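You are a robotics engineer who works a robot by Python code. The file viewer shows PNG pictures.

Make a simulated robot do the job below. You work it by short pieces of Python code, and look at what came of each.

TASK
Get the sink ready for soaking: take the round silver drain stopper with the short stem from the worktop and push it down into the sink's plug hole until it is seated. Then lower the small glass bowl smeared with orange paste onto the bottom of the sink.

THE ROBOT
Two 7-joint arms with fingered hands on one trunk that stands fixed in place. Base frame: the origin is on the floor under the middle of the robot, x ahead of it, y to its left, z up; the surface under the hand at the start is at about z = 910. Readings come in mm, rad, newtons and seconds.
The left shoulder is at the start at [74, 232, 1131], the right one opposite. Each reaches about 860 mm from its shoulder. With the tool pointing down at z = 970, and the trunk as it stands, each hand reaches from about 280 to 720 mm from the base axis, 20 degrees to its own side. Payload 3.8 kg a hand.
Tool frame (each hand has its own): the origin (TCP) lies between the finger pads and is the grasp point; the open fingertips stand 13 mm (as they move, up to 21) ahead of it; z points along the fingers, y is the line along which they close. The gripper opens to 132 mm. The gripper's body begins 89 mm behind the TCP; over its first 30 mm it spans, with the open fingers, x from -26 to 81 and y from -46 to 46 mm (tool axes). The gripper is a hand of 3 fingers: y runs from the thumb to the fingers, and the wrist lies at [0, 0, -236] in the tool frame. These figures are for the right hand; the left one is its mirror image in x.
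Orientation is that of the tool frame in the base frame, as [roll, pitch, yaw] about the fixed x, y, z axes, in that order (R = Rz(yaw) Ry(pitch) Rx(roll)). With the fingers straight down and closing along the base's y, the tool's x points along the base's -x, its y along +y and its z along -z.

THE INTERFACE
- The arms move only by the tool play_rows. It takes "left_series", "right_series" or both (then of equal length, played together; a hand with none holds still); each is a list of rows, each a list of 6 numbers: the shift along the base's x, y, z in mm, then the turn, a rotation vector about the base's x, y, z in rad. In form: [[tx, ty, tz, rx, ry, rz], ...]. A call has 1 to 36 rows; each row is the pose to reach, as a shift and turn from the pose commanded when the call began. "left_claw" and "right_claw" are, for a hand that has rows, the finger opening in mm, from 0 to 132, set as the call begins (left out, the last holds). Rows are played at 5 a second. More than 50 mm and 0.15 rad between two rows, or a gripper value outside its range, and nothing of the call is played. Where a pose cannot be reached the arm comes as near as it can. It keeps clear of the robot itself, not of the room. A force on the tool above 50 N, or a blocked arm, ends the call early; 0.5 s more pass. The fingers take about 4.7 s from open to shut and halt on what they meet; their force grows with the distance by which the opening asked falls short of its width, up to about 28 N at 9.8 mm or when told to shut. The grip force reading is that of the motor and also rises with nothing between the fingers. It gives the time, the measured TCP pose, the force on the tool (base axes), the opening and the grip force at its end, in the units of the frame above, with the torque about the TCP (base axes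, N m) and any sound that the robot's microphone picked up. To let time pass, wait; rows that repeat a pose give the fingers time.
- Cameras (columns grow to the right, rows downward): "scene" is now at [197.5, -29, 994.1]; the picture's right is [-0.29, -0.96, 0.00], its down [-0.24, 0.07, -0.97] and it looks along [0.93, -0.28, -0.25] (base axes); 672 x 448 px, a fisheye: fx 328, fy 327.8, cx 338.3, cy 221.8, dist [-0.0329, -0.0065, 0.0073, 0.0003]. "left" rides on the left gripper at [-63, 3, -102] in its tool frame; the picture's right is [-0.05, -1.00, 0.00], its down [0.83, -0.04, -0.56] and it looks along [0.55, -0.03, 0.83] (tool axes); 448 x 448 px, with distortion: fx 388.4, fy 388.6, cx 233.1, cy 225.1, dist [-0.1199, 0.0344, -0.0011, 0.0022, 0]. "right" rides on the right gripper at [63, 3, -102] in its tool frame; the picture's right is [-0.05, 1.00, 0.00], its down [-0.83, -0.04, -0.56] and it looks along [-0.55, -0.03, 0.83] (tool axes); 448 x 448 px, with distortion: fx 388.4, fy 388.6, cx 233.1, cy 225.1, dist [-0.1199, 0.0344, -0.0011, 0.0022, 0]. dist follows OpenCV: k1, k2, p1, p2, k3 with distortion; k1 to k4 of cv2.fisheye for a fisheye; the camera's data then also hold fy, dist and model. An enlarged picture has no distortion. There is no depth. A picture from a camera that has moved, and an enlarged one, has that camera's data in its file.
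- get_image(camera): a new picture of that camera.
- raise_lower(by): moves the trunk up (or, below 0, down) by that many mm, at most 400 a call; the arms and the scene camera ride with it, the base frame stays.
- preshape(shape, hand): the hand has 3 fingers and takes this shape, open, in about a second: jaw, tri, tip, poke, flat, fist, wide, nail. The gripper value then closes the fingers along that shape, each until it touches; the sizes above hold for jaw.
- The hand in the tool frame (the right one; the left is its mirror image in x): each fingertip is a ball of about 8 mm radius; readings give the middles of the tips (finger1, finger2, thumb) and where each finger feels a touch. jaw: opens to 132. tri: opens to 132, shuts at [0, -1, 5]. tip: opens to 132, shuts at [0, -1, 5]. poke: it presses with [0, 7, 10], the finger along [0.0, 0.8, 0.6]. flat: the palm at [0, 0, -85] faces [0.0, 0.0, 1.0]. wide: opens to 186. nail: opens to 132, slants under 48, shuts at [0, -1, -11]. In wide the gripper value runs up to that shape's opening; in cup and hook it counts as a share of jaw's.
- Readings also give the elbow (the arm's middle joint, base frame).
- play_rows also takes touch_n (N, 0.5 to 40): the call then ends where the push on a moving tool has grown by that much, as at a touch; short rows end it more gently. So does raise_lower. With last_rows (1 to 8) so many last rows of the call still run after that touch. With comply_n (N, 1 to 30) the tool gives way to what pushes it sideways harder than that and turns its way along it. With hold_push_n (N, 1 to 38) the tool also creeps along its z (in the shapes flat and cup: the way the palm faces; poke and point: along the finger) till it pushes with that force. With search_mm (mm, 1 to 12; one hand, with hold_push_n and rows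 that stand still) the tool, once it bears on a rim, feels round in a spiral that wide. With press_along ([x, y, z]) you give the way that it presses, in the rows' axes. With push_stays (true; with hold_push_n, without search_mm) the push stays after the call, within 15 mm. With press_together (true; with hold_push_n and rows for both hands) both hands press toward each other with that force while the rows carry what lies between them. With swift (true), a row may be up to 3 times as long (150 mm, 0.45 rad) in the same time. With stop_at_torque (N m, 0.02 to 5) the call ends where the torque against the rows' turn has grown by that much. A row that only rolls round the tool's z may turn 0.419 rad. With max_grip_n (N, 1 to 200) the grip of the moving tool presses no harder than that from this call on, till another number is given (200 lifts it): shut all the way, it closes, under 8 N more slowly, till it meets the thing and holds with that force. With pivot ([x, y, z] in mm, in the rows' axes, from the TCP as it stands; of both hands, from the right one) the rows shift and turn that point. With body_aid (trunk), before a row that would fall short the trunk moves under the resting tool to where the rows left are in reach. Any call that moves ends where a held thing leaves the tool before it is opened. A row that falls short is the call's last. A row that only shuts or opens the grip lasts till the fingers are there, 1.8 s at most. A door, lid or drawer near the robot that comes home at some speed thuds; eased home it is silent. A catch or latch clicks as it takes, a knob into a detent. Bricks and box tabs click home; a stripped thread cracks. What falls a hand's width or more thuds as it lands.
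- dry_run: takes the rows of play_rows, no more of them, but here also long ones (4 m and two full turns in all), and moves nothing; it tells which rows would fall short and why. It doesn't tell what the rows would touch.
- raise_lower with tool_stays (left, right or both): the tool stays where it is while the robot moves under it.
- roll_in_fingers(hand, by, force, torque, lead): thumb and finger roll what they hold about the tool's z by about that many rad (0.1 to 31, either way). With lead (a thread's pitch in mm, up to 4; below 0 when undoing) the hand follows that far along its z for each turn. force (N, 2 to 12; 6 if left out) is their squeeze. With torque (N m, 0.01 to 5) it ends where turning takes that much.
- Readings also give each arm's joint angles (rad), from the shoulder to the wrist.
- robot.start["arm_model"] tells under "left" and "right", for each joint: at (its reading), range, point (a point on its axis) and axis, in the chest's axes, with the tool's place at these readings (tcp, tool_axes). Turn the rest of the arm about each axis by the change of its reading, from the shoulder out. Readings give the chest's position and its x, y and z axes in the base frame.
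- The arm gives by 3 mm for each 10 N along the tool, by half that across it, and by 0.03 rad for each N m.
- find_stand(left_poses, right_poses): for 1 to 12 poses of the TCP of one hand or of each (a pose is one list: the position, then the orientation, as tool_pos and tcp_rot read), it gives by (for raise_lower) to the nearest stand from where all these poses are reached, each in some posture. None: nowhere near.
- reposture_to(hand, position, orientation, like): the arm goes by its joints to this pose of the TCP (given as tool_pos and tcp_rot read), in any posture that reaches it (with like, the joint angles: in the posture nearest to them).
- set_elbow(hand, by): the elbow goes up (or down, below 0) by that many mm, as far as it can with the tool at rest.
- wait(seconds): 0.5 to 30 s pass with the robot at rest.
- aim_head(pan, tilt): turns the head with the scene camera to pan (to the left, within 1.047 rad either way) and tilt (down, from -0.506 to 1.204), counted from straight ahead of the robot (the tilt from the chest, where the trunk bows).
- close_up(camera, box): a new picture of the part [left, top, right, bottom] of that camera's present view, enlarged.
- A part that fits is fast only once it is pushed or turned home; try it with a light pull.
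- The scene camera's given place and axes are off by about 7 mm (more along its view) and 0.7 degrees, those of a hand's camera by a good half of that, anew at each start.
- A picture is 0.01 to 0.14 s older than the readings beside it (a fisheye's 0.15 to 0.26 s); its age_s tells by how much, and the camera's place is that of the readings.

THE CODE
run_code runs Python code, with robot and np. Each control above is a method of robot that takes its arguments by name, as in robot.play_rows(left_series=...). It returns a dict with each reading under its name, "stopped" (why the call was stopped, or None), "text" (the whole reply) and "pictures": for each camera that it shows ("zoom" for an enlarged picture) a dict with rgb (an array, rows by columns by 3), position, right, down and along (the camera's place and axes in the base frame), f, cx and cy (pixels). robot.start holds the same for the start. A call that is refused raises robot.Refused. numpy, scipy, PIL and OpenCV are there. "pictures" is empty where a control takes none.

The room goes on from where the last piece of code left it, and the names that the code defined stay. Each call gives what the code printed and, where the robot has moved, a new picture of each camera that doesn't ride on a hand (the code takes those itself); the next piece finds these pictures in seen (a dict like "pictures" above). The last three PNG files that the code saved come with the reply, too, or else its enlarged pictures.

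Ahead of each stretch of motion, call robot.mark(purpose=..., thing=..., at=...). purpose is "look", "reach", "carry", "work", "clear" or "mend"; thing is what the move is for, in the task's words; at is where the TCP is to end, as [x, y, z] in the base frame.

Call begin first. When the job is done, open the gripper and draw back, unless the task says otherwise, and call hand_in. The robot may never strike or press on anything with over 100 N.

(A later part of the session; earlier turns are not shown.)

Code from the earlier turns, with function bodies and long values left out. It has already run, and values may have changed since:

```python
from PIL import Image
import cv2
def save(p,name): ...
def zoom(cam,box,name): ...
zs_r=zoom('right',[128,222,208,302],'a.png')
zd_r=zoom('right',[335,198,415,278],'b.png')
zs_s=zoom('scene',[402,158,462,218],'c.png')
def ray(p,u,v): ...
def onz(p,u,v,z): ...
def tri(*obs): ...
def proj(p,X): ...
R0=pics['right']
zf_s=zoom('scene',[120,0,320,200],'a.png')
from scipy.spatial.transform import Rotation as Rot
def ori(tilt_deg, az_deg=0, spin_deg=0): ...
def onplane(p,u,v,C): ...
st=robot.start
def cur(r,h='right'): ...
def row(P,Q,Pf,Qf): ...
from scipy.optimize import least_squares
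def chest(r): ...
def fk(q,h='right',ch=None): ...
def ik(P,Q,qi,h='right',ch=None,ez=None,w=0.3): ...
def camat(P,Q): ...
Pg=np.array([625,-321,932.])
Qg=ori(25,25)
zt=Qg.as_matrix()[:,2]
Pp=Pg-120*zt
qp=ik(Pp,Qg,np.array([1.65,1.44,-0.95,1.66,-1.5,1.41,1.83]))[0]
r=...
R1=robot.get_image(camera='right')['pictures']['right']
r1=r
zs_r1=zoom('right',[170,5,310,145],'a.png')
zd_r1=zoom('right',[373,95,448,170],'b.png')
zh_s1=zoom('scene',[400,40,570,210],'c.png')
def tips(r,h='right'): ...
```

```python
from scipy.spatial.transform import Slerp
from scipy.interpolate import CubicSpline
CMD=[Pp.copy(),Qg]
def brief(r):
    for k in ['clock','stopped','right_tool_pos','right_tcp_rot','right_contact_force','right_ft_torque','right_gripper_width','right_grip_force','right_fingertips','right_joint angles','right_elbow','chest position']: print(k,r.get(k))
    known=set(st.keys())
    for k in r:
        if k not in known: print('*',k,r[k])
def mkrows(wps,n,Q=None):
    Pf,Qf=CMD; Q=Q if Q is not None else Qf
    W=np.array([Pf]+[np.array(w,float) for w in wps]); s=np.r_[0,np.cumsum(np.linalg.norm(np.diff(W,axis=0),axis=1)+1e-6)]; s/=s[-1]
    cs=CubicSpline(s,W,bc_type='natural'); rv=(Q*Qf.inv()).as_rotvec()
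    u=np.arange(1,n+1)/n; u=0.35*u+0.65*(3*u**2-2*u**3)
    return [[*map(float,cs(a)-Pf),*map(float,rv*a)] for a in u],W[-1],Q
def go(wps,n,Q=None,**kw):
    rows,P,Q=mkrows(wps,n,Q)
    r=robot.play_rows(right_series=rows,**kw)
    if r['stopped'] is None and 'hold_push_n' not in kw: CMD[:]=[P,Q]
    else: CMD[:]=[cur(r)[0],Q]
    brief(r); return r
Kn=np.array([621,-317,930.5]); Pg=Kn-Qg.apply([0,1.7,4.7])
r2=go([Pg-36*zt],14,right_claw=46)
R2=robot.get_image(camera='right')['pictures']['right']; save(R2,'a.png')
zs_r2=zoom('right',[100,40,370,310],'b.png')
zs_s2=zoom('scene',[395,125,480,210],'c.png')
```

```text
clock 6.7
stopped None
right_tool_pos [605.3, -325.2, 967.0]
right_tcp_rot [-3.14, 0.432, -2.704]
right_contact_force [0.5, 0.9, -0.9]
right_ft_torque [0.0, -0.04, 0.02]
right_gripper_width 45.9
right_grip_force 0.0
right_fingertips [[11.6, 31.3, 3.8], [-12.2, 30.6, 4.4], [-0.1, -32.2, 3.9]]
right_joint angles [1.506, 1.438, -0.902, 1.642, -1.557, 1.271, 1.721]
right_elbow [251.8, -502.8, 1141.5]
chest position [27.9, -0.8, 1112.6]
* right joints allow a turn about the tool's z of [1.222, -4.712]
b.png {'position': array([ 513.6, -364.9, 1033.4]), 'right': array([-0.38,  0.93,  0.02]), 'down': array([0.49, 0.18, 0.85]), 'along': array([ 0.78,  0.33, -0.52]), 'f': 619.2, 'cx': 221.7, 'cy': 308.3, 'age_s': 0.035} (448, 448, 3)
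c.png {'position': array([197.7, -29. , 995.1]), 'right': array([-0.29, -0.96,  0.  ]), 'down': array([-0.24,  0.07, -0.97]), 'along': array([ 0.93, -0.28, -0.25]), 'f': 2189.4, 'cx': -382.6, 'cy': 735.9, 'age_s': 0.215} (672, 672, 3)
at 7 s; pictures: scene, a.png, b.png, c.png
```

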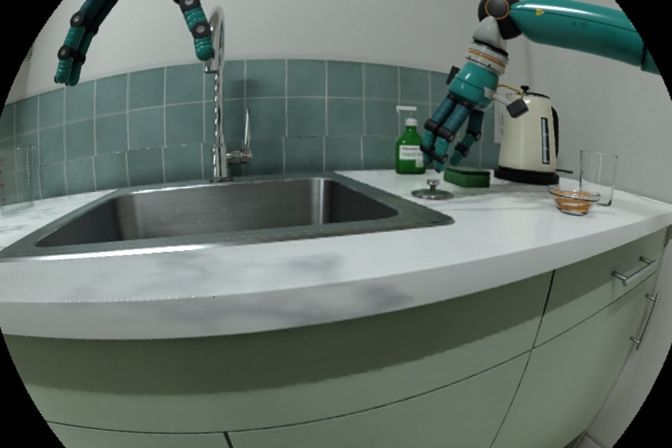

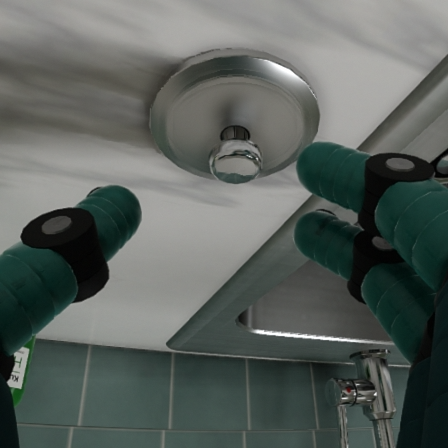

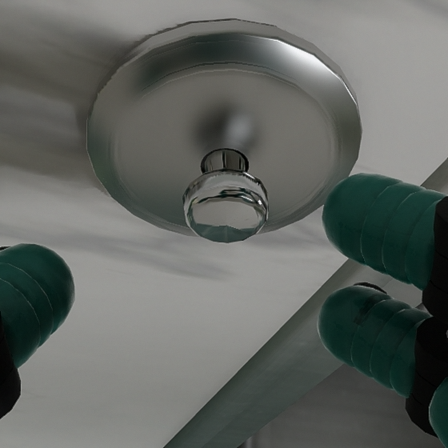

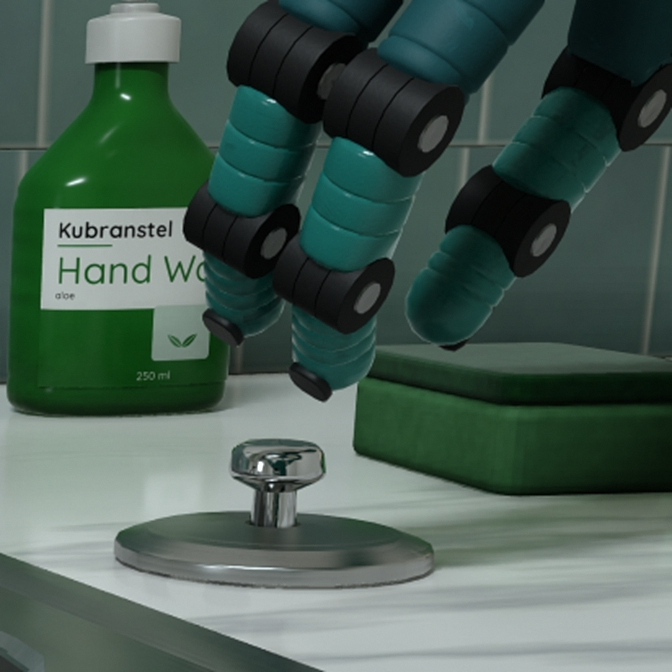

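```python
def corr(p,c):
    B=np.stack([p['right'],p['down'],p['along']],1)
    U,_,Vt=np.linalg.svd(B); B=U@Vt
    B2=B@Rot.from_rotvec(c[3:6]).as_matrix()
    q=dict(p); q['position']=p['position']+B@c[:3]; q['right'],q['down'],q['along']=B2.T
    return q
T1,T2,TL=tips(r1),tips(r2),tips(st,'left')
known=[('r',zs_r2,(365,215),T2[0],.6),('r',zs_r2,(356,322),T2[1],.6),('r',zs_r2,(33,285),T2[2],.6),
 ('s',zs_s2,(334,352),T2[0],1),('s',zs_s2,(243,300),T2[1],1),('s',zs_s2,(443,311),T2[2],1),
 ('s',zh_s1,(131,386),T1[0],1.5),('s',zh_s1,(94,369),T1[1],1.5),('s',zh_s1,(247,389),T1[2],1.5),('s',zf_s,(375,297),TL[2],1.5)]
free={'knob':([621,-317,936],[('r',zs_r,(214,292),1.2),('r',zs_r1,(230,316),.8),('r',zs_r2,(226,214),.6),('s',zs_s,(339,269),1.5),('s',zs_s2,(278,442),.7)]),
 'stem':([621,-317,917],[('r',zs_r,(223,244),1.2),('r',zs_r1,(227,252),.8),('r',zs_r2,(225,165),.6),('s',zs_s,(333,362),1.5),('s',zs_s2,(274,523),.7)]),
 'dome':([722,8,750],[('r',zd_r,(221,234),2),('r',zd_r1,(331,250),2)])}
def perp(p,uv,X):
    o,d=ray(p,*uv); e=X-o; return e-d*(e@d)
def ba(x):
    cs={'r':x[:6],'s':x[6:12]}; out=[*(x[:3]/2.5),*(x[3:6]/0.004),*(x[6:9]/5),*(x[9:12]/0.008)]
    for c,p,uv,X,s in known: out+=list(perp(corr(p,cs[c]),uv,X)/s)
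    for i,(k,(X0,ob)) in enumerate(free.items()):
        X=x[12+3*i:15+3*i]
        for c,p,uv,s in ob: out+=list(perp(corr(p,cs[c]),uv,X)/s)
    return np.array(out)
def solve():
    x0=np.r_[np.zeros(12),np.concatenate([v[0] for v in free.values()])].astype(float)
    s=least_squares(ba,x0,x_scale=np.r_[[1]*3,[.003]*3,[1]*3,[.003]*3,[1]*(len(x0)-12)])
    print('r',s.x[:3],s.x[3:6]*57.3,'s',s.x[6:9],s.x[9:12]*57.3)
    sd=np.sqrt(np.diag(np.linalg.inv(s.jac.T@s.jac)))
    for i,k in enumerate(free): print(k,s.x[12+3*i:15+3*i],sd[12+3*i:15+3*i])
    print(np.linalg.norm(s.fun.reshape(-1,3),axis=1))
    return s.x
X=solve(); CR,CS=X[:6],X[6:12]
for nm,uv in dict(top=(339,269),bandtopL=(286,280),bandbotL=(285,306),bandR=(393,292),stemtopL=(308,323),stembot=(307,362),discL=(151,381),discLb=(151,400),discR=(517,393),discRb=(517,412)).items(): print(nm,onplane(corr(zs_s,CS),*uv,X[12:14]))
```

```text
r [4.49 0.38 4.06] [ 0.47  0.16 -0.04] s [ 7.08 -3.63  4.79] [-0.07 -0.12  0.56]
knob [ 618.28 -312.91  935.67] [0.85 0.55 0.71]
stem [ 618.45 -312.87  918.39] [0.86 0.56 0.77]
dome [720.56  14.13 746.5 ] [3.68 4.06 5.57]
[2.43 2.16 1.86 1.26 0.78 0.56 0.3  0.57 0.53 0.69 0.92 0.06 1.02 0.82
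 0.85 0.89 1.37 0.37 0.67 1.28 1.   0.28 0.08 0.38 0.07 0.07]
top [  0.22 936.18]
bandtopL [  9.84 933.83]
bandbotL [  9.73 928.83]
bandR [ -9.89 932.08]
stemtopL [  5.27 925.68]
stembot [  4.99 918.13]
discL [ 34.27 913.29]
discLb [ 34.09 909.51]
discR [-33.55 913.62]
discRb [-33.84 909.99]
at 7 s; pictures: none, as the robot has not moved
```

```python
Qg=ori(23,25); zt=Qg.as_matrix()[:,2]
Kn=np.array([618.3,-312.9,932.2]); Pg=Kn-Qg.apply([0,1.7,4.5]); print(Pg)
print(ik(np.array([721,13,762.]),Qg,np.array(r2['right_joint angles']),ch=chest(r2)))
robot.mark(purpose='reach',thing='round silver drain stopper',at=[float(v) for v in Pg])
r3=go([Pg-14*zt,Pg],7,Q=Qg,right_claw=30,touch_n=5)
zs_r3=zoom('right',[100,70,370,340],'b.png')
zs_s3=zoom('scene',[400,145,465,210],'c.png')
```

```text
[ 617.42 -315.18  936.34]
(array([ 1.73,  0.21, -1.19,  0.45, -1.86,  0.99,  1.75]), np.float64(0.0038066428539362688), array([ 379.18, -164.59, 1039.74]), array([637.25, -26.01, 979.59]))
clock 8.7
stopped None
right_tool_pos [617.0, -316.0, 935.6]
right_tcp_rot [-3.141, 0.401, -2.7]
right_contact_force [1.7, 0.1, 1.5]
right_ft_torque [0.06, 0.0, -0.02]
right_gripper_width 29.8
right_grip_force 0.1
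right_fingertips [[12.1, 22.7, 4.8], [-12.2, 21.3, 5.1], [0.1, -24.2, 4.0]]
right_joint angles [1.497, 1.361, -0.935, 1.59, -1.606, 1.264, 1.724]
right_elbow [270.2, -493.4, 1127.1]
chest position [27.6, -0.8, 1112.7]
* right_touch [[16.1, 22.2, 14.1], None, None]
* right joints allow a turn about the tool's z of [1.222, -4.712]
b.png {'position': array([ 526.9, -354.4, 1005.4]), 'right': array([-0.38,  0.92,  0.02]), 'down': array([0.51, 0.19, 0.84]), 'along': array([ 0.77,  0.33, -0.55]), 'f': 624.1, 'cx': 221.5, 'cy': 257.7, 'age_s': 0.049} (448, 448, 3)
c.png {'position': array([197.4, -29. , 995.3]), 'right': array([-0.29, -0.96, -0.  ]), 'down': array([-0.24,  0.07, -0.97]), 'along': array([ 0.93, -0.28, -0.25]), 'f': 2506.8, 'cx': -427.4, 'cy': 699.8, 'age_s': 0.23} (672, 672, 3)
at 9 s; pictures: scene, b.png, c.png
```

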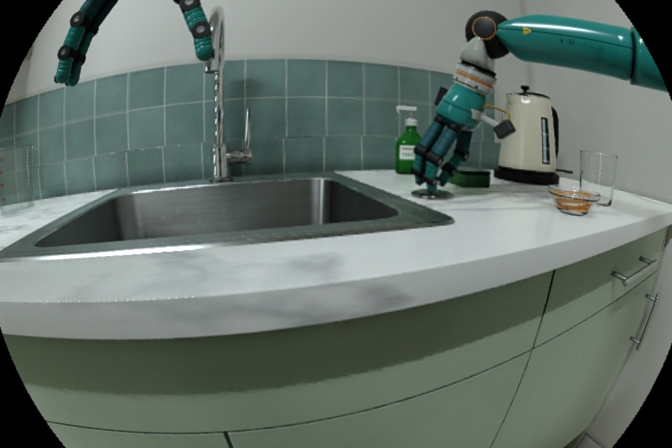

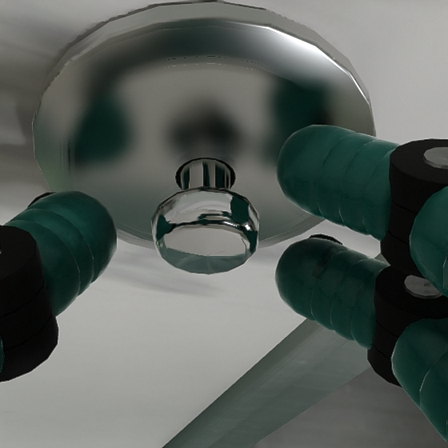

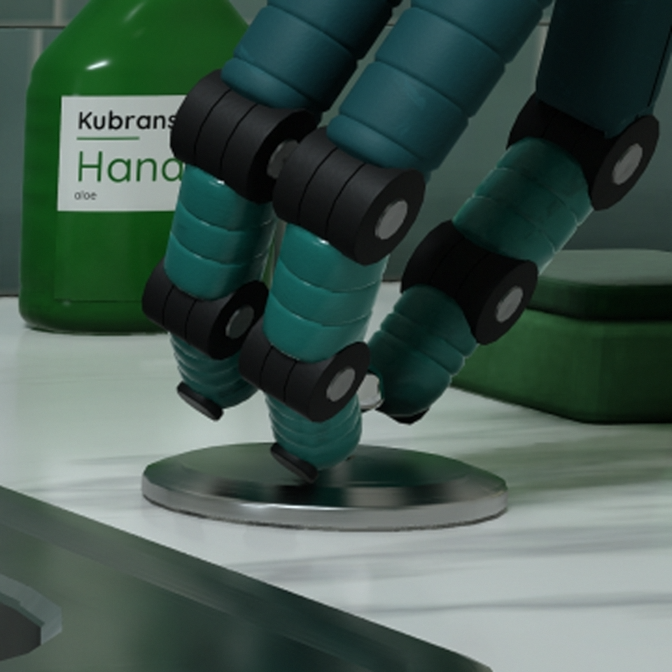

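```python
r4=go([Pg+np.array([0.2,0.6,0.8])],7,right_claw=0,max_grip_n=16)
zs_r4=zoom('right',[100,70,370,340],'b.png')
zs_s4=zoom('scene',[400,145,465,210],'c.png')
```

```text
clock 11.6
stopped None
right_tool_pos [617.3, -315.4, 937.7]
right_tcp_rot [-3.14, 0.403, -2.702]
right_contact_force [-0.3, -0.4, -0.8]
right_ft_torque [-0.01, 0.0, 0.01]
right_gripper_width 11.6
right_grip_force 10.8
right_fingertips [[12.2, 11.9, 5.5], [-12.0, 12.1, 5.6], [0.4, -16.2, 3.3]]
right_joint angles [1.499, 1.361, -0.934, 1.59, -1.604, 1.265, 1.724]
right_elbow [270.6, -493.8, 1125.1]
chest position [27.9, -0.8, 1112.6]
* right_touch [[8.0, 7.2, 5.8], [-8.7, 7.5, 4.4], [-0.2, -10.2, 3.8]]
* right joints allow a turn about the tool's z of [1.222, -4.712]
b.png {'position': array([ 527. , -353.2, 1007.3]), 'right': array([-0.38,  0.92,  0.02]), 'down': array([0.51, 0.19, 0.84]), 'along': array([ 0.77,  0.33, -0.55]), 'f': 624.1, 'cx': 221.5, 'cy': 257.7, 'age_s': 0.046} (448, 448, 3)
c.png {'position': array([197.6, -29. , 995.1]), 'right': array([-0.29, -0.96,  0.  ]), 'down': array([-0.24,  0.07, -0.97]), 'along': array([ 0.93, -0.28, -0.25]), 'f': 2506.8, 'cx': -427.4, 'cy': 699.8, 'age_s': 0.226} (672, 672, 3)
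at 12 s; pictures: scene, b.png, c.png
```

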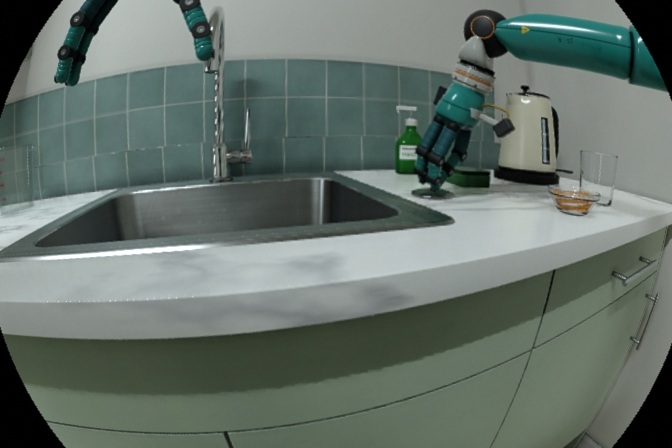

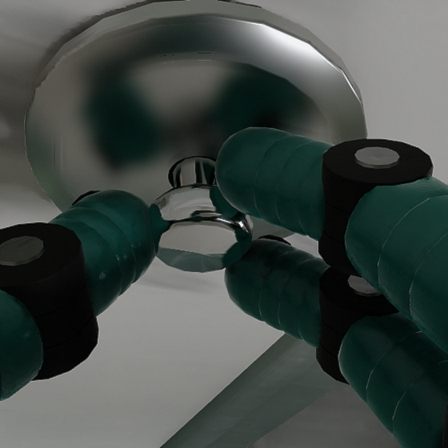

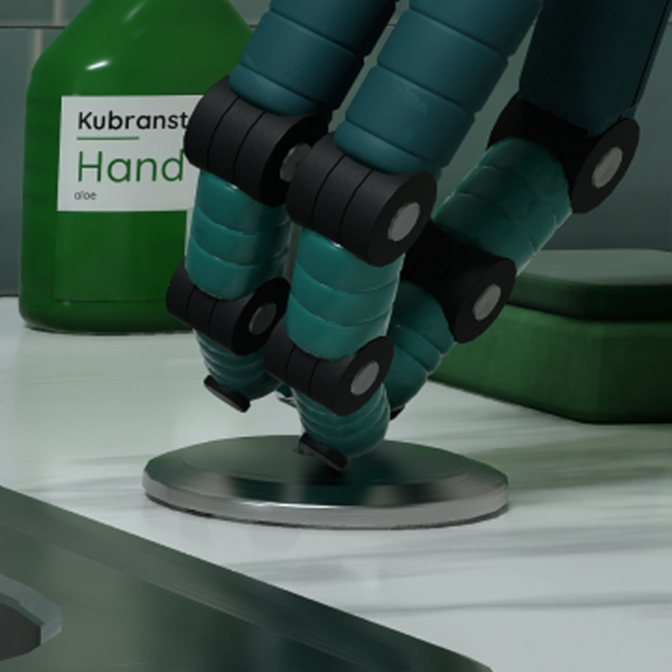

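```python
rows,_,_=mkrows([[619,-305,972],[660,-160,968],[700,-40,885],[717,7,822]],24)
print(robot.dry_run(right_series=rows)['text'])
robot.mark(purpose='carry',thing='round silver drain stopper',at=[720.,11.,772.])
r5=go([[618,-312,958],[625,-288,976]],6)
zs_r5=zoom('right',[100,50,370,320],'b.png')
u,v=proj(corr(seen['scene'],CS),cur(r5)[0]-[0,0,10])[0]
zs_s5=zoom('scene',[int(u-32),int(v-32),int(u+32),int(v+32)],'c.png')
```

```text
every row is in reach
right fingertips at the last pose, as now bent (base frame): [[704.0, 14.0, 813.0], [724.0, 23.0, 822.0], [725.0, -7.0, 818.0]]
clock 13.1
stopped None
right_tool_pos [623.8, -288.7, 977.6]
right_tcp_rot [-3.141, 0.4, -2.702]
right_contact_force [-0.2, -0.6, 0.0]
right_ft_torque [0.01, 0.0, -0.01]
right_gripper_width 11.5
right_grip_force 11.1
right_fingertips [[12.2, 11.9, 5.5], [-12.0, 12.1, 5.6], [0.4, -16.2, 3.3]]
right_joint angles [1.599, 1.307, -0.923, 1.566, -1.607, 1.365, 1.773]
right_elbow [287.2, -475.4, 1134.9]
chest position [28.0, -0.7, 1112.6]
* right_touch [[7.8, 8.0, 6.2], [-8.6, 8.4, 3.8], [-0.7, -9.0, 3.7]]
* right joints allow a turn about the tool's z of [1.222, -4.712]
b.png {'position': array([ 534.6, -325.6, 1045.6]), 'right': array([-0.38,  0.92,  0.02]), 'down': array([0.51, 0.19, 0.84]), 'along': array([ 0.77,  0.33, -0.55]), 'f': 620.9, 'cx': 221.5, 'cy': 291.5, 'age_s': 0.044} (448, 448, 3)
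c.png {'position': array([197.7, -29. , 995.1]), 'right': array([-0.29, -0.96,  0.  ]), 'down': array([-0.24,  0.07, -0.97]), 'along': array([ 0.93, -0.28, -0.25]), 'f': 2506.8, 'cx': -309.8, 'cy': 855.0, 'age_s': 0.225} (672, 672, 3)
at 13 s; pictures: scene, b.png, c.png
```

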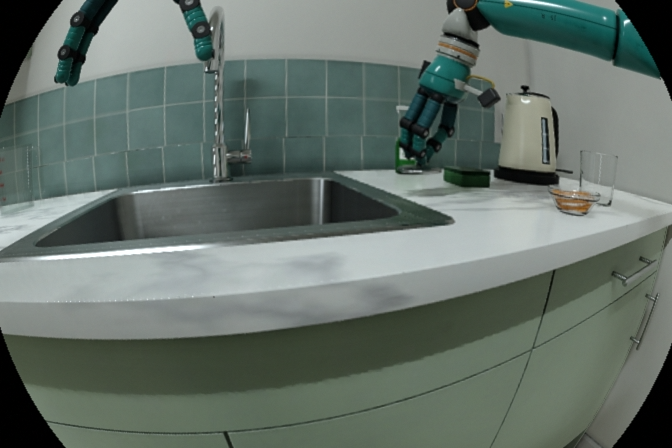

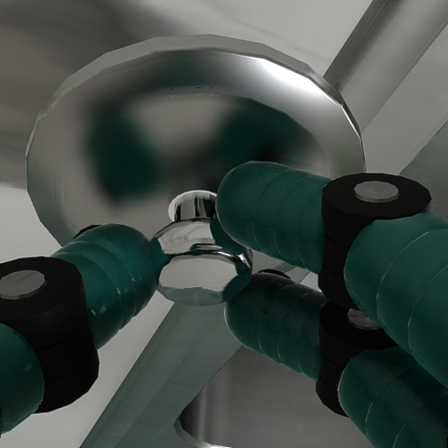

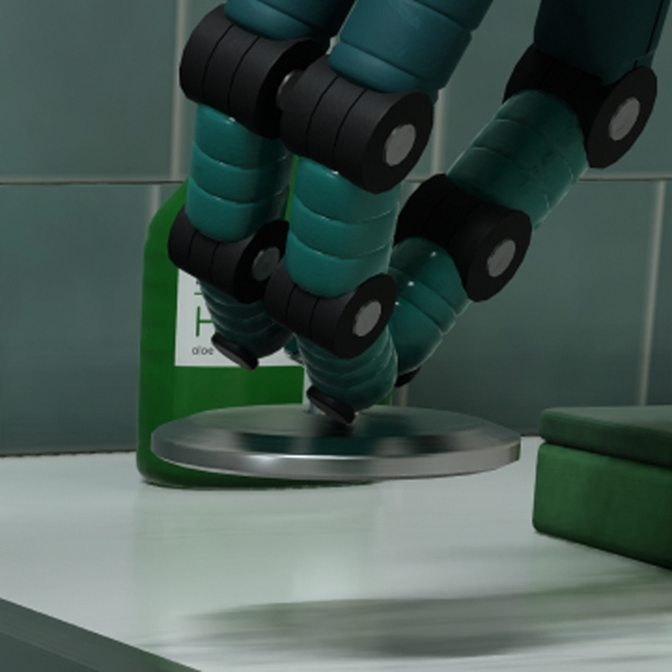

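```python
R5=robot.get_image(camera='right')['pictures']['right']
img=R5['rgb'].copy()
D=np.array([720.6,14,746.])
def circ(C,r,n=40): 
    a=np.linspace(0,2*np.pi,n); return np.array(C)+r*np.stack([np.cos(a),np.sin(a),0*a],1)
for P,col in [([685,-100,905],(255,0,0)),([695,-70,850],(0,255,0)),([705,-50,820],(0,0,255)),([715,-30,800],(255,255,0)),([720,12,795],(255,0,255))]:
    c=corr(camat(P,Qg),CR); cv2.polylines(img,[proj(c,circ(D,45)).astype(np.int32)],True,col,1)
Image.fromarray(img).resize((896,896)).save('a.png')
```

```text
at 13 s; pictures: a.png
```

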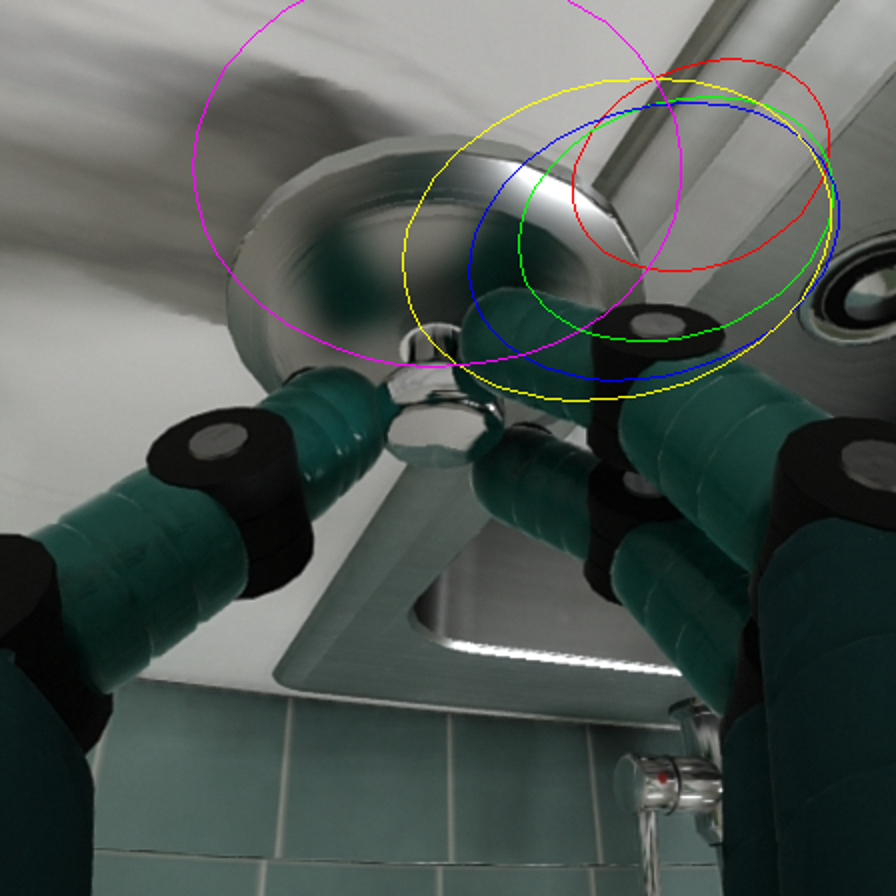

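```python
zd_r5=zoom('right',[373,105,448,180],'c.png')
r6=go([[664,-170,962],[699,-66,868]],14)
R6=robot.get_image(camera='right')['pictures']['right']; save(R6,'a.png')
zd_r6=zoom('right',[255,10,425,180],'b.png')
```

```text
c.png {'position': array([ 534.6, -325.6, 1045.6]), 'right': array([-0.38,  0.92,  0.02]), 'down': array([0.51, 0.19, 0.84]), 'along': array([ 0.77,  0.33, -0.55]), 'f': 2117.5, 'cx': -773.8, 'cy': 689.8, 'age_s': 0.044} (448, 448, 3)
clock 16.3
stopped None
right_tool_pos [698.8, -66.2, 867.6]
right_tcp_rot [-3.14, 0.4, -2.702]
right_contact_force [0.1, -0.4, -0.9]
right_ft_torque [-0.02, -0.02, 0.01]
right_gripper_width 11.2
right_grip_force 11.3
right_fingertips [[12.2, 11.9, 5.5], [-12.0, 12.1, 5.6], [0.4, -16.2, 3.3]]
right_joint angles [1.726, 0.653, -1.124, 1.114, -1.88, 1.23, 1.967]
right_elbow [389.4, -302.7, 1078.8]
chest position [28.1, -0.8, 1112.2]
* right_touch [[8.1, 6.2, 6.6], [-9.1, 7.3, 3.9], [-0.5, -10.0, 3.6]]
* right joints allow a turn about the tool's z of [1.047, -4.887]
b.png {'position': array([ 610.5, -103.4,  937.8]), 'right': array([-0.38,  0.92,  0.02]), 'down': array([0.51, 0.19, 0.84]), 'along': array([ 0.77,  0.33, -0.55]), 'f': 952.5, 'cx': -51.9, 'cy': 558.6, 'age_s': 0.041} (448, 448, 3)
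at 16 s; pictures: scene, c.png, a.png, b.png
```

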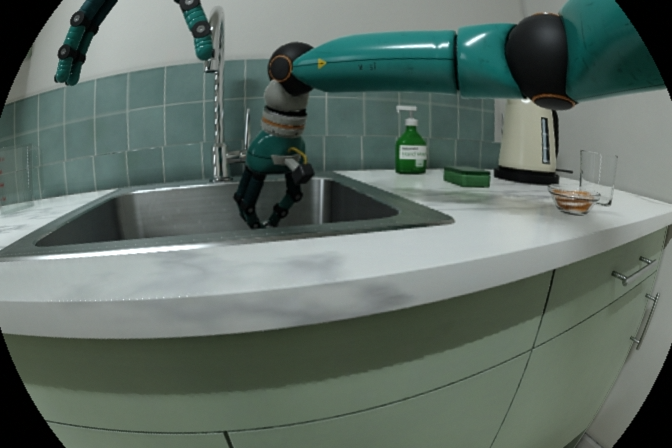

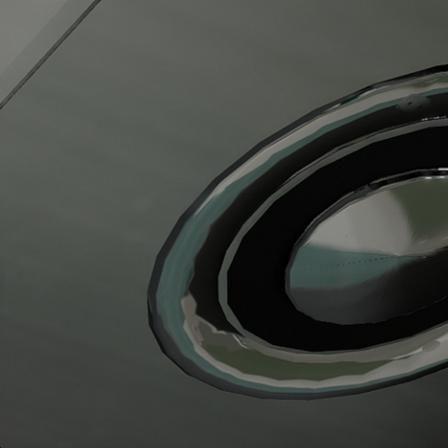

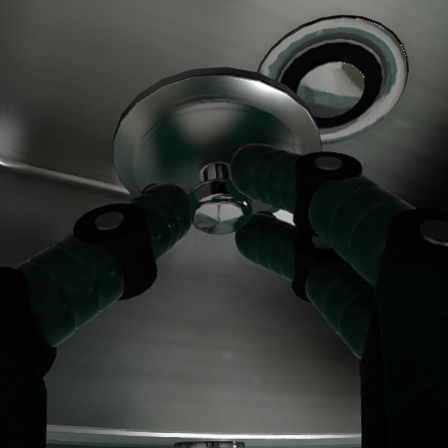

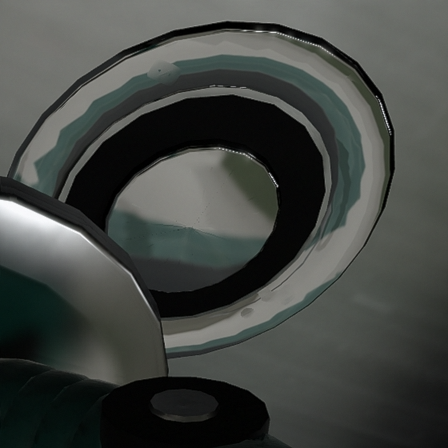

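```python
outer=[(zd_r,[(76,255),(90,200),(140,148),(200,119),(245,114),(300,124),(345,157),(361,205),(345,258),(300,305),(240,335),(185,342),(130,330),(90,297)]),
       (zd_r1,[(123,290),(140,240),(190,180),(255,131),(335,101),(410,89),(135,330),(190,364),(250,371),(330,357),(390,334)]),
       (zd_r5,[(148,305),(160,250),(215,180),(290,122),(370,84),(440,66),(165,352),(230,392),(300,400),(380,388),(440,366)]),
       (zd_r6,[(18,153),(58,104),(108,64),(168,35),(228,21),(285,25),(330,45),(372,82),(395,135),(388,195),(358,255),(305,310),(240,343),(185,357)])]
inner=[(zd_r,[(122,245),(140,198),(185,164),(235,154),(285,170),(314,212),(300,258),(255,297),(195,309),(145,290)]),
       (zd_r1,[(189,280),(205,235),(255,183),(320,150),(390,141),(440,155),(205,312),(270,332),(340,322),(400,293)]),
       (zd_r6,[(68,198),(90,163),(125,128),(170,103),(215,96),(262,100),(300,122),(322,155),(325,197),(308,240),(270,283),(228,309),(180,319)])]
def fitc(obs,x0):
    def f(x): return [np.linalg.norm(onz(corr(p,CR),*uv,x[2])[:2]-x[:2])-x[3] for p,L in obs for uv in L]
    s=least_squares(f,x0); print(s.x,np.std(s.fun)); return s.x
Do=fitc(outer,[720,12,746,45]); Di=fitc(inner,[720,12,746,30])
print(tri(*[(corr(p,CR),*uv) for p,uv in [(zd_r,(221,234)),(zd_r1,(331,250)),(zd_r5,(397,257)),(zd_r6,(190,229))]]))
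zs_r6=zoom('right',[95,30,345,280],'b.png')
```

```text
[722.73  15.45 741.14  46.01] 0.8917678242525053
[721.95  14.88 743.09  31.12] 0.8535140283473899
(array([722.31,  15.25, 744.69]), [0.31, 1.02, 0.75, 0.7])
b.png {'position': array([ 610.5, -103.4,  937.8]), 'right': array([-0.38,  0.92,  0.02]), 'down': array([0.51, 0.19, 0.84]), 'along': array([ 0.77,  0.33, -0.55]), 'f': 667.3, 'cx': 248.9, 'cy': 350.9, 'age_s': 0.041} (448, 448, 3)
at 16 s; pictures: b.png
```

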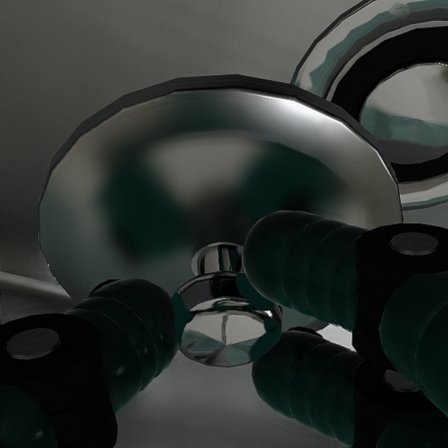

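```python
robot.mark(purpose='carry',thing='round silver drain stopper',at=[720.2,13.7,770.])
r7=go([[715,-4,815],[720.2,13.7,790]],9)
R7=robot.get_image(camera='right')['pictures']['right']
z7=zoom('right',[70,0,370,300],'b.png')
img=cv2.resize(z7['rgb'],None,fx=2,fy=2,interpolation=cv2.INTER_CUBIC)
for c in (Do,Di):
    for u,v in proj(corr(z7,CR),circ(c[:3],c[3],60)): cv2.circle(img,(int(2*u),int(2*v)),1,(255,0,0),-1)
Image.fromarray(img).save('b.png')
```

```text
clock 18.5
stopped None
right_tool_pos [721.7, 14.6, 789.3]
right_tcp_rot [-3.141, 0.4, -2.702]
right_contact_force [-0.8, 0.4, -0.2]
right_ft_torque [-0.01, -0.02, 0.01]
right_gripper_width 11.5
right_grip_force 11.1
right_fingertips [[12.2, 11.9, 5.5], [-12.0, 12.1, 5.6], [0.4, -16.2, 3.3]]
right_joint angles [1.742, 0.276, -1.159, 0.585, -1.906, 1.059, 1.82]
right_elbow [386.1, -183.1, 1048.6]
chest position [28.1, -0.7, 1112.2]
* right_touch [[8.6, 7.4, 6.2], [-9.6, 7.2, 4.5], [0.0, -10.5, 4.0]]
* right joints allow a turn about the tool's z of [1.222, -4.712]
b.png {'position': array([630.4, -23.4, 858.4]), 'right': array([-0.38,  0.92,  0.02]), 'down': array([0.51, 0.19, 0.84]), 'along': array([ 0.77,  0.33, -0.55]), 'f': 548.6, 'cx': 245.3, 'cy': 338.1, 'age_s': 0.038} (448, 448, 3)
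at 19 s; pictures: scene, b.png
```

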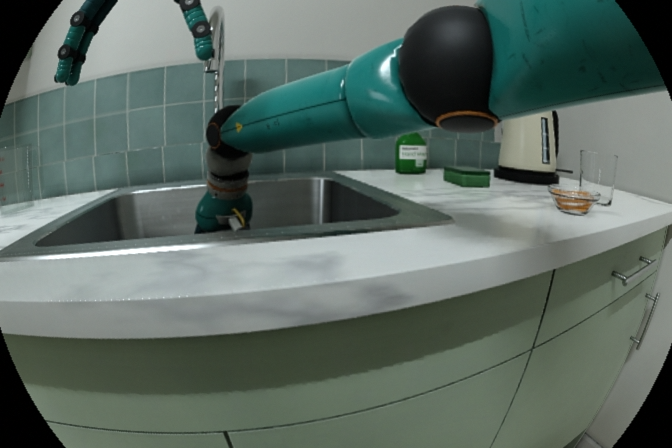

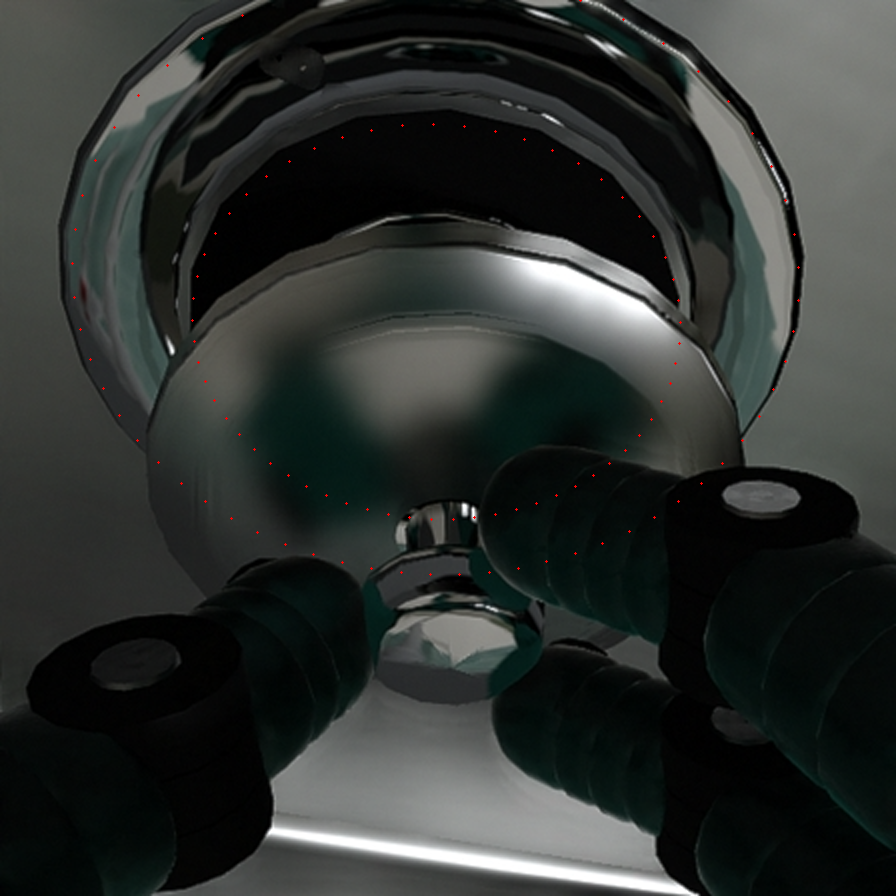

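```python
o7=[(u/2,v/2) for u,v in [(130,436),(85,365),(62,290),(60,225),(78,155),(120,78),(195,10),(630,6),(705,52),(755,112),(792,190),(802,270),(792,345),(760,415)]]
i7=[(u/2,v/2) for u,v in [(193,325),(192,262),(218,207),(268,157),(335,122),(430,109),(520,118),(590,150),(645,200),(672,255),(678,305)]]
Do2=fitc(outer[2:]+[outer[3],(z7,o7),(z7,o7)],Do); Di2=fitc(inner[1:]+[inner[2],(z7,i7),(z7,i7)],Di)
# held disc: top edge of its side band
d7=[(u/2,v/2) for u,v in [(150,445),(165,385),(205,335),(265,282),(330,255),(420,243),(510,248),(600,275),(675,325),(720,380),(740,435)]]
Dd=fitc([(z7,d7)],[722,15,767,34])
def f(x): return [np.linalg.norm(onz(corr(z7,CR),*uv,x[2])[:2]-x[:2])-33.7 for uv in d7]
s=least_squares(f,[722,15,767]); print('disc',s.x,s.x-cur(r7)[0],np.std(s.fun))
print('knob top',onz(corr(z7,CR),454/2,655/2,cur(r7)[0][2]-0.5))
print(robot.dry_run(right_series=[[-3,-2,-30,0,0,0],[-3,-2,-45,0,0,0]])['text'])
```

```text
[721.94  14.99 741.83  46.45] 0.850130824360889
[720.94  14.73 743.52  31.32] 0.8099753405691467
[632.   -17.84 856.59   0.  ] 4.022294569225618e-07
disc [721.33  15.98 767.49] [ -0.37   1.38 -21.81] 0.19781271118220797
knob top [723.01  17.29 788.8 ]
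every row is in reach
right fingertips at the last pose, as now bent (base frame): [[704.0, 19.0, 736.0], [724.0, 28.0, 745.0], [725.0, -2.0, 741.0]]
at 19 s; pictures: scene
```

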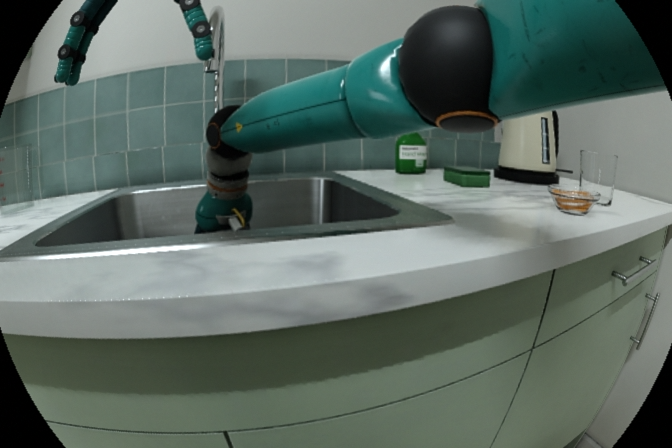

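```python
rows=[[-0.4,-0.9,-z,0,0,0] for z in [4,8,12,15,18,20,22,24,26,28,30]]
r8=robot.play_rows(right_series=rows,touch_n=3); brief(r8)
z8=zoom('right',[70,0,370,300],'b.png')
Image.fromarray(cv2.resize(z8['rgb'],None,fx=2,fy=2,interpolation=cv2.INTER_CUBIC)).save('b.png')
```

```text
clock 21.1
stopped stopped in row 10 (right hand): the force on the tool changed by as much as was asked; the commanded pose now lies on the row's line, as far along as the tool got
right_tool_pos [720.5, 12.7, 766.8]
right_tcp_rot [-3.141, 0.4, -2.702]
right_contact_force [0.1, 0.3, 0.6]
right_ft_torque [0.0, -0.01, 0.0]
right_gripper_width 12.3
right_grip_force 13.5
right_fingertips [[11.9, 11.0, 5.2], [-12.0, 12.1, 5.6], [0.4, -16.2, 3.3]]
right_joint angles [1.717, 0.243, -1.164, 0.524, -1.906, 1.018, 1.789]
right_elbow [382.8, -173.9, 1039.1]
chest position [27.9, -0.8, 1112.2]
* right_touch [[8.2, 6.5, 5.9], [-9.3, 6.3, 3.5], [-0.4, -9.8, 4.0]]
* right joints allow a turn about the tool's z of [1.222, -4.712]
* stopped in row 10 (right hand) the force on the tool changed by as much as was asked; the commanded pose now lies on the row's line, as far along as the tool got
b.png {'position': array([629.3, -25.4, 835.1]), 'right': array([-0.38,  0.92,  0.02]), 'down': array([0.51, 0.19, 0.84]), 'along': array([ 0.77,  0.33, -0.55]), 'f': 548.6, 'cx': 245.3, 'cy': 338.1, 'age_s': 0.039} (448, 448, 3)
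at 21 s; pictures: scene, b.png
```

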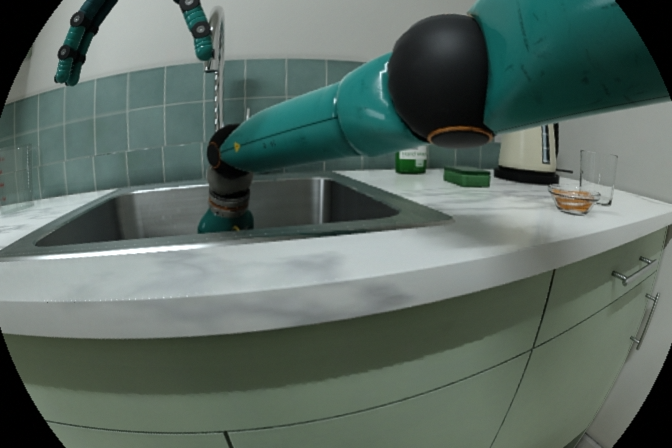

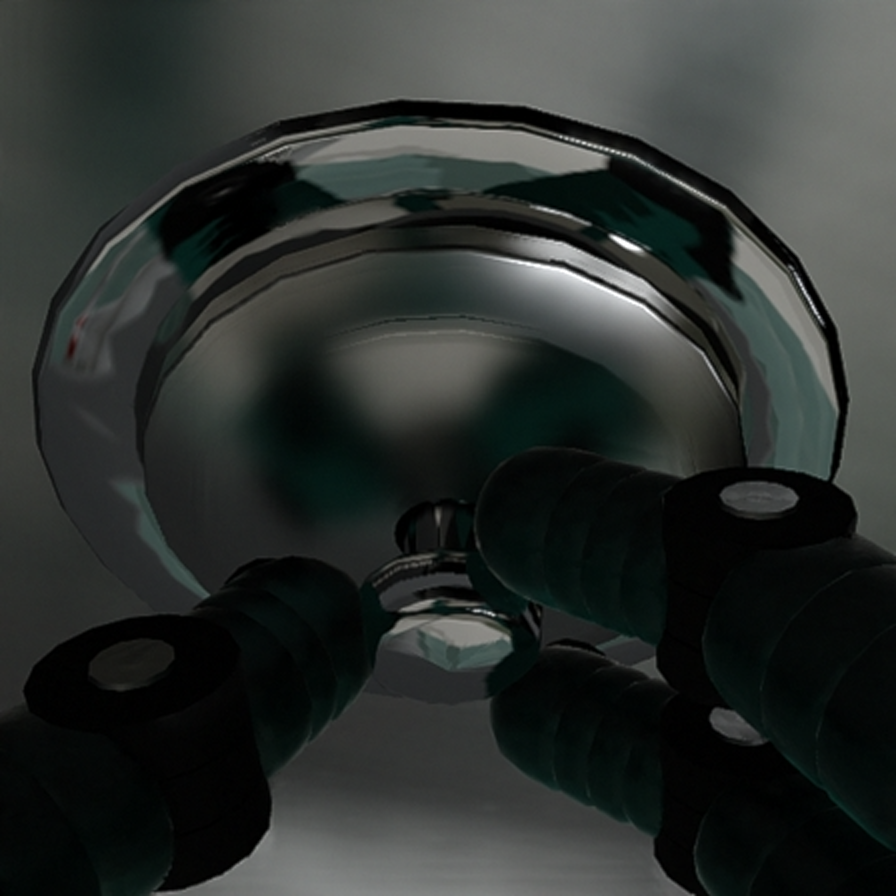

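```python
robot.mark(purpose='work',thing='round silver drain stopper',at=[720.5,12.7,763.])
r9=robot.play_rows(right_series=[[0,0,0,0,0,0]]*10,hold_push_n=20,press_along=[0,0,-1]); brief(r9)
z9=zoom('right',[70,0,370,300],'b.png')
Image.fromarray(cv2.resize(z9['rgb'],None,fx=2,fy=2,interpolation=cv2.INTER_CUBIC)).save('b.png')
```

```text
clock 23.2
stopped None
right_tool_pos [721.3, 12.9, 766.0]
right_tcp_rot [3.139, 0.409, -2.705]
right_contact_force [-2.9, -1.5, 19.3]
right_ft_torque [0.08, 0.22, -0.07]
right_gripper_width 13.3
right_grip_force 16.1
right_fingertips [[12.8, 11.2, 3.8], [-12.2, 11.7, 4.6], [0.4, -16.2, 3.3]]
right_joint angles [1.717, 0.227, -1.157, 0.489, -1.897, 1.002, 1.768]
right_elbow [381.6, -168.8, 1038.3]
chest position [26.4, -0.4, 1113.9]
* left_mean force [0.04, 0.04, -0.12]
* right_mean force [-2.39, -1.37, 16.38]
* right_touch [[14.0, 9.4, 10.6], [-9.8, 7.1, 4.4], [0.2, -9.9, 3.8]]
* right joints allow a turn about the tool's z of [1.222, -4.712]
b.png {'position': array([630.3, -25.5, 834.2]), 'right': array([-0.38,  0.92,  0.03]), 'down': array([0.51, 0.19, 0.84]), 'along': array([ 0.77,  0.33, -0.54]), 'f': 548.6, 'cx': 245.3, 'cy': 338.1, 'age_s': 0.053} (448, 448, 3)
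at 23 s; pictures: scene, b.png
```

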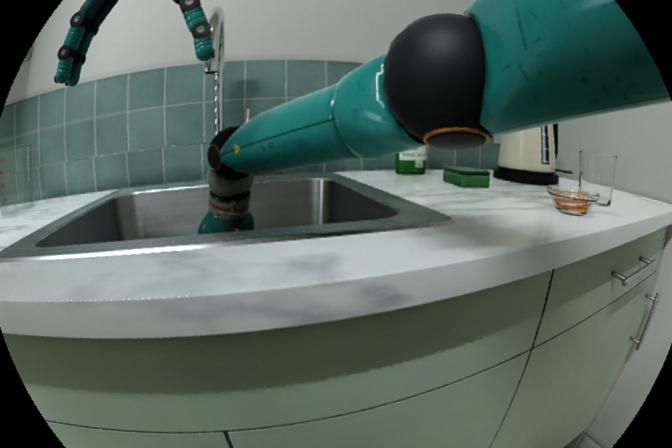

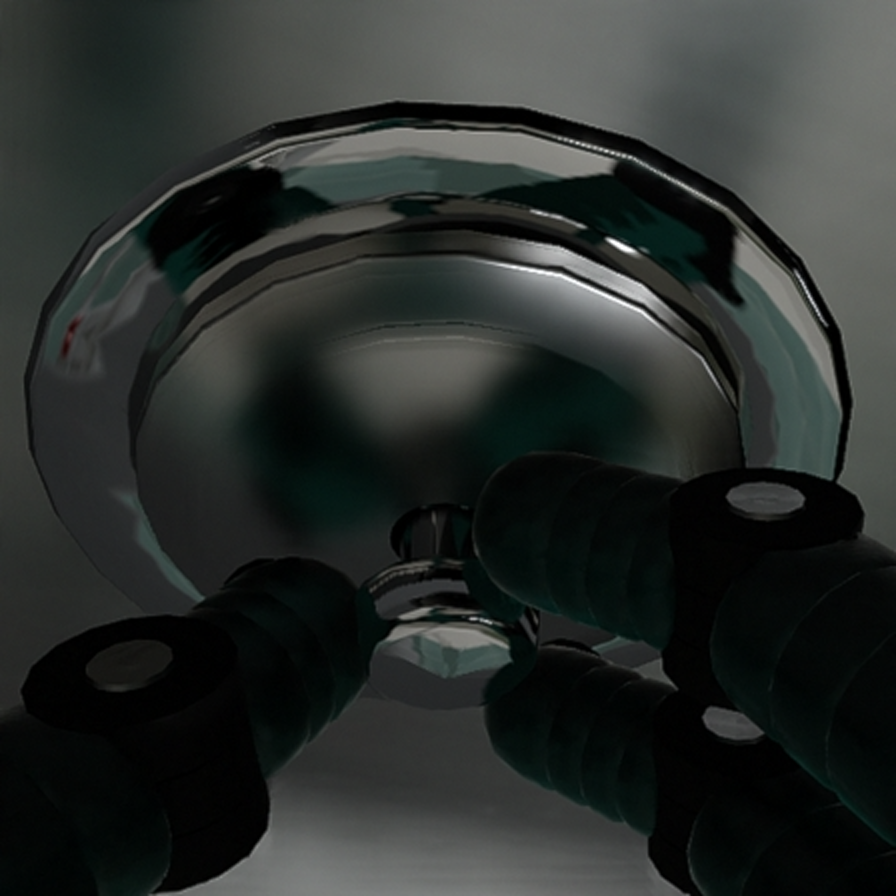

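```python
print(r9['text'])
g=robot.get_image(camera='right'); print(g['text'])
o9=[(u/2,v/2) for u,v in [(135,600),(72,535),(33,455),(24,380),(45,295),(95,220),(180,158),(275,122),(400,101),(525,107),(630,135),(735,185),(805,255),(843,335),(853,410),(843,470)]]
d9=[(u/2,v/2) for u,v in [(137,440),(155,388),(198,328),(265,282),(322,263),(415,254),(515,258),(595,280),(670,325),(718,380),(739,425)]]
for nm,L,rad in [('flange',o9,46.4),('disc',d9,33.7)]:
    s=least_squares(lambda x:[np.linalg.norm(onz(corr(z9,CR),*uv,x[2])[:2]-x[:2])-rad for uv in L],[722,15,743]); print(nm,s.x,np.std(s.fun))
za=zoom('right',[70,50,200,180],'a.png'); zb=zoom('right',[240,40,370,170],'b.png')
for p,n in [(za,'a.png'),(zb,'b.png')]:
    Image.fromarray(cv2.resize((255*(p['rgb']/255.)**0.6).astype(np.uint8),None,fx=2,fy=2,interpolation=cv2.INTER_CUBIC)).save(n)
```

```text
clock: 23.2
left_tool_pos: [499.0, 71.6, 1088.1]
left_tcp_rot: [3.141, 0.001, -3.139]
left_contact_force: [0.3, -0.1, 0.1]
left_mean force: [0.04, 0.04, -0.12]
left_ft_torque: [0.02, -0.01, -0.01]
left_gripper_width: 131.7
left_grip_force: 0.1
left_shape: jaw
left_fingertips: [[-11.9, 74.0, 5.3], [12.1, 73.8, 4.3], [-0.3, -75.2, 4.6]]
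left_joint angles: [2.384, 0.904, -1.51, 1.491, -1.084, 1.655, -0.475]
left_elbow: [344.5, 323.0, 1283.9]
right_tool_pos: [721.3, 12.9, 766.0]
right_tcp_rot: [3.139, 0.409, -2.705]
right_contact_force: [-2.9, -1.5, 19.3]
right_mean force: [-2.39, -1.37, 16.38]
right_ft_torque: [0.08, 0.22, -0.07]
right_gripper_width: 13.3
right_grip_force: 16.1
right_shape: jaw
right_fingertips: [[12.8, 11.2, 3.8], [-12.2, 11.7, 4.6], [0.4, -16.2, 3.3]]
right_touch: [[14.0, 9.4, 10.6], [-9.8, 7.1, 4.4], [0.2, -9.9, 3.8]]
right_joint angles: [1.717, 0.227, -1.157, 0.489, -1.897, 1.002, 1.768]
right_elbow: [381.6, -168.8, 1038.3]
right joints allow a turn about the tool's z of: [1.222, -4.712]
trunk travel left (down, up): [-412.0, 70.0]
chest position: [26.4, -0.4, 1113.9]
chest axes: [[0.9268, 0.0001, -0.3756], [0.0, 1.0, 0.0002], [0.3756, -0.0002, 0.9268]]
head pan, tilt: [-0.291, 0.257]
taken
flange [721.01  14.09 742.9 ] 0.1986172422375846
disc [719.64  13.21 747.48] 0.20227387244120795
a.png {'position': array([630.3, -25.5, 834.2]), 'right': array([-0.38,  0.92,  0.03]), 'down': array([0.51, 0.19, 0.84]), 'along': array([ 0.77,  0.33, -0.54]), 'f': 1261.0, 'cx': 555.7, 'cy': 594.3, 'age_s': 0.053} (448, 448, 3)
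b.png {'position': array([630.3, -25.5, 834.2]), 'right': array([-0.38,  0.92,  0.03]), 'down': array([0.51, 0.19, 0.84]), 'along': array([ 0.77,  0.33, -0.54]), 'f': 1271.0, 'cx': -19.5, 'cy': 628.5, 'age_s': 0.053} (448, 448, 3)
at 23 s; pictures: a.png, b.png
```

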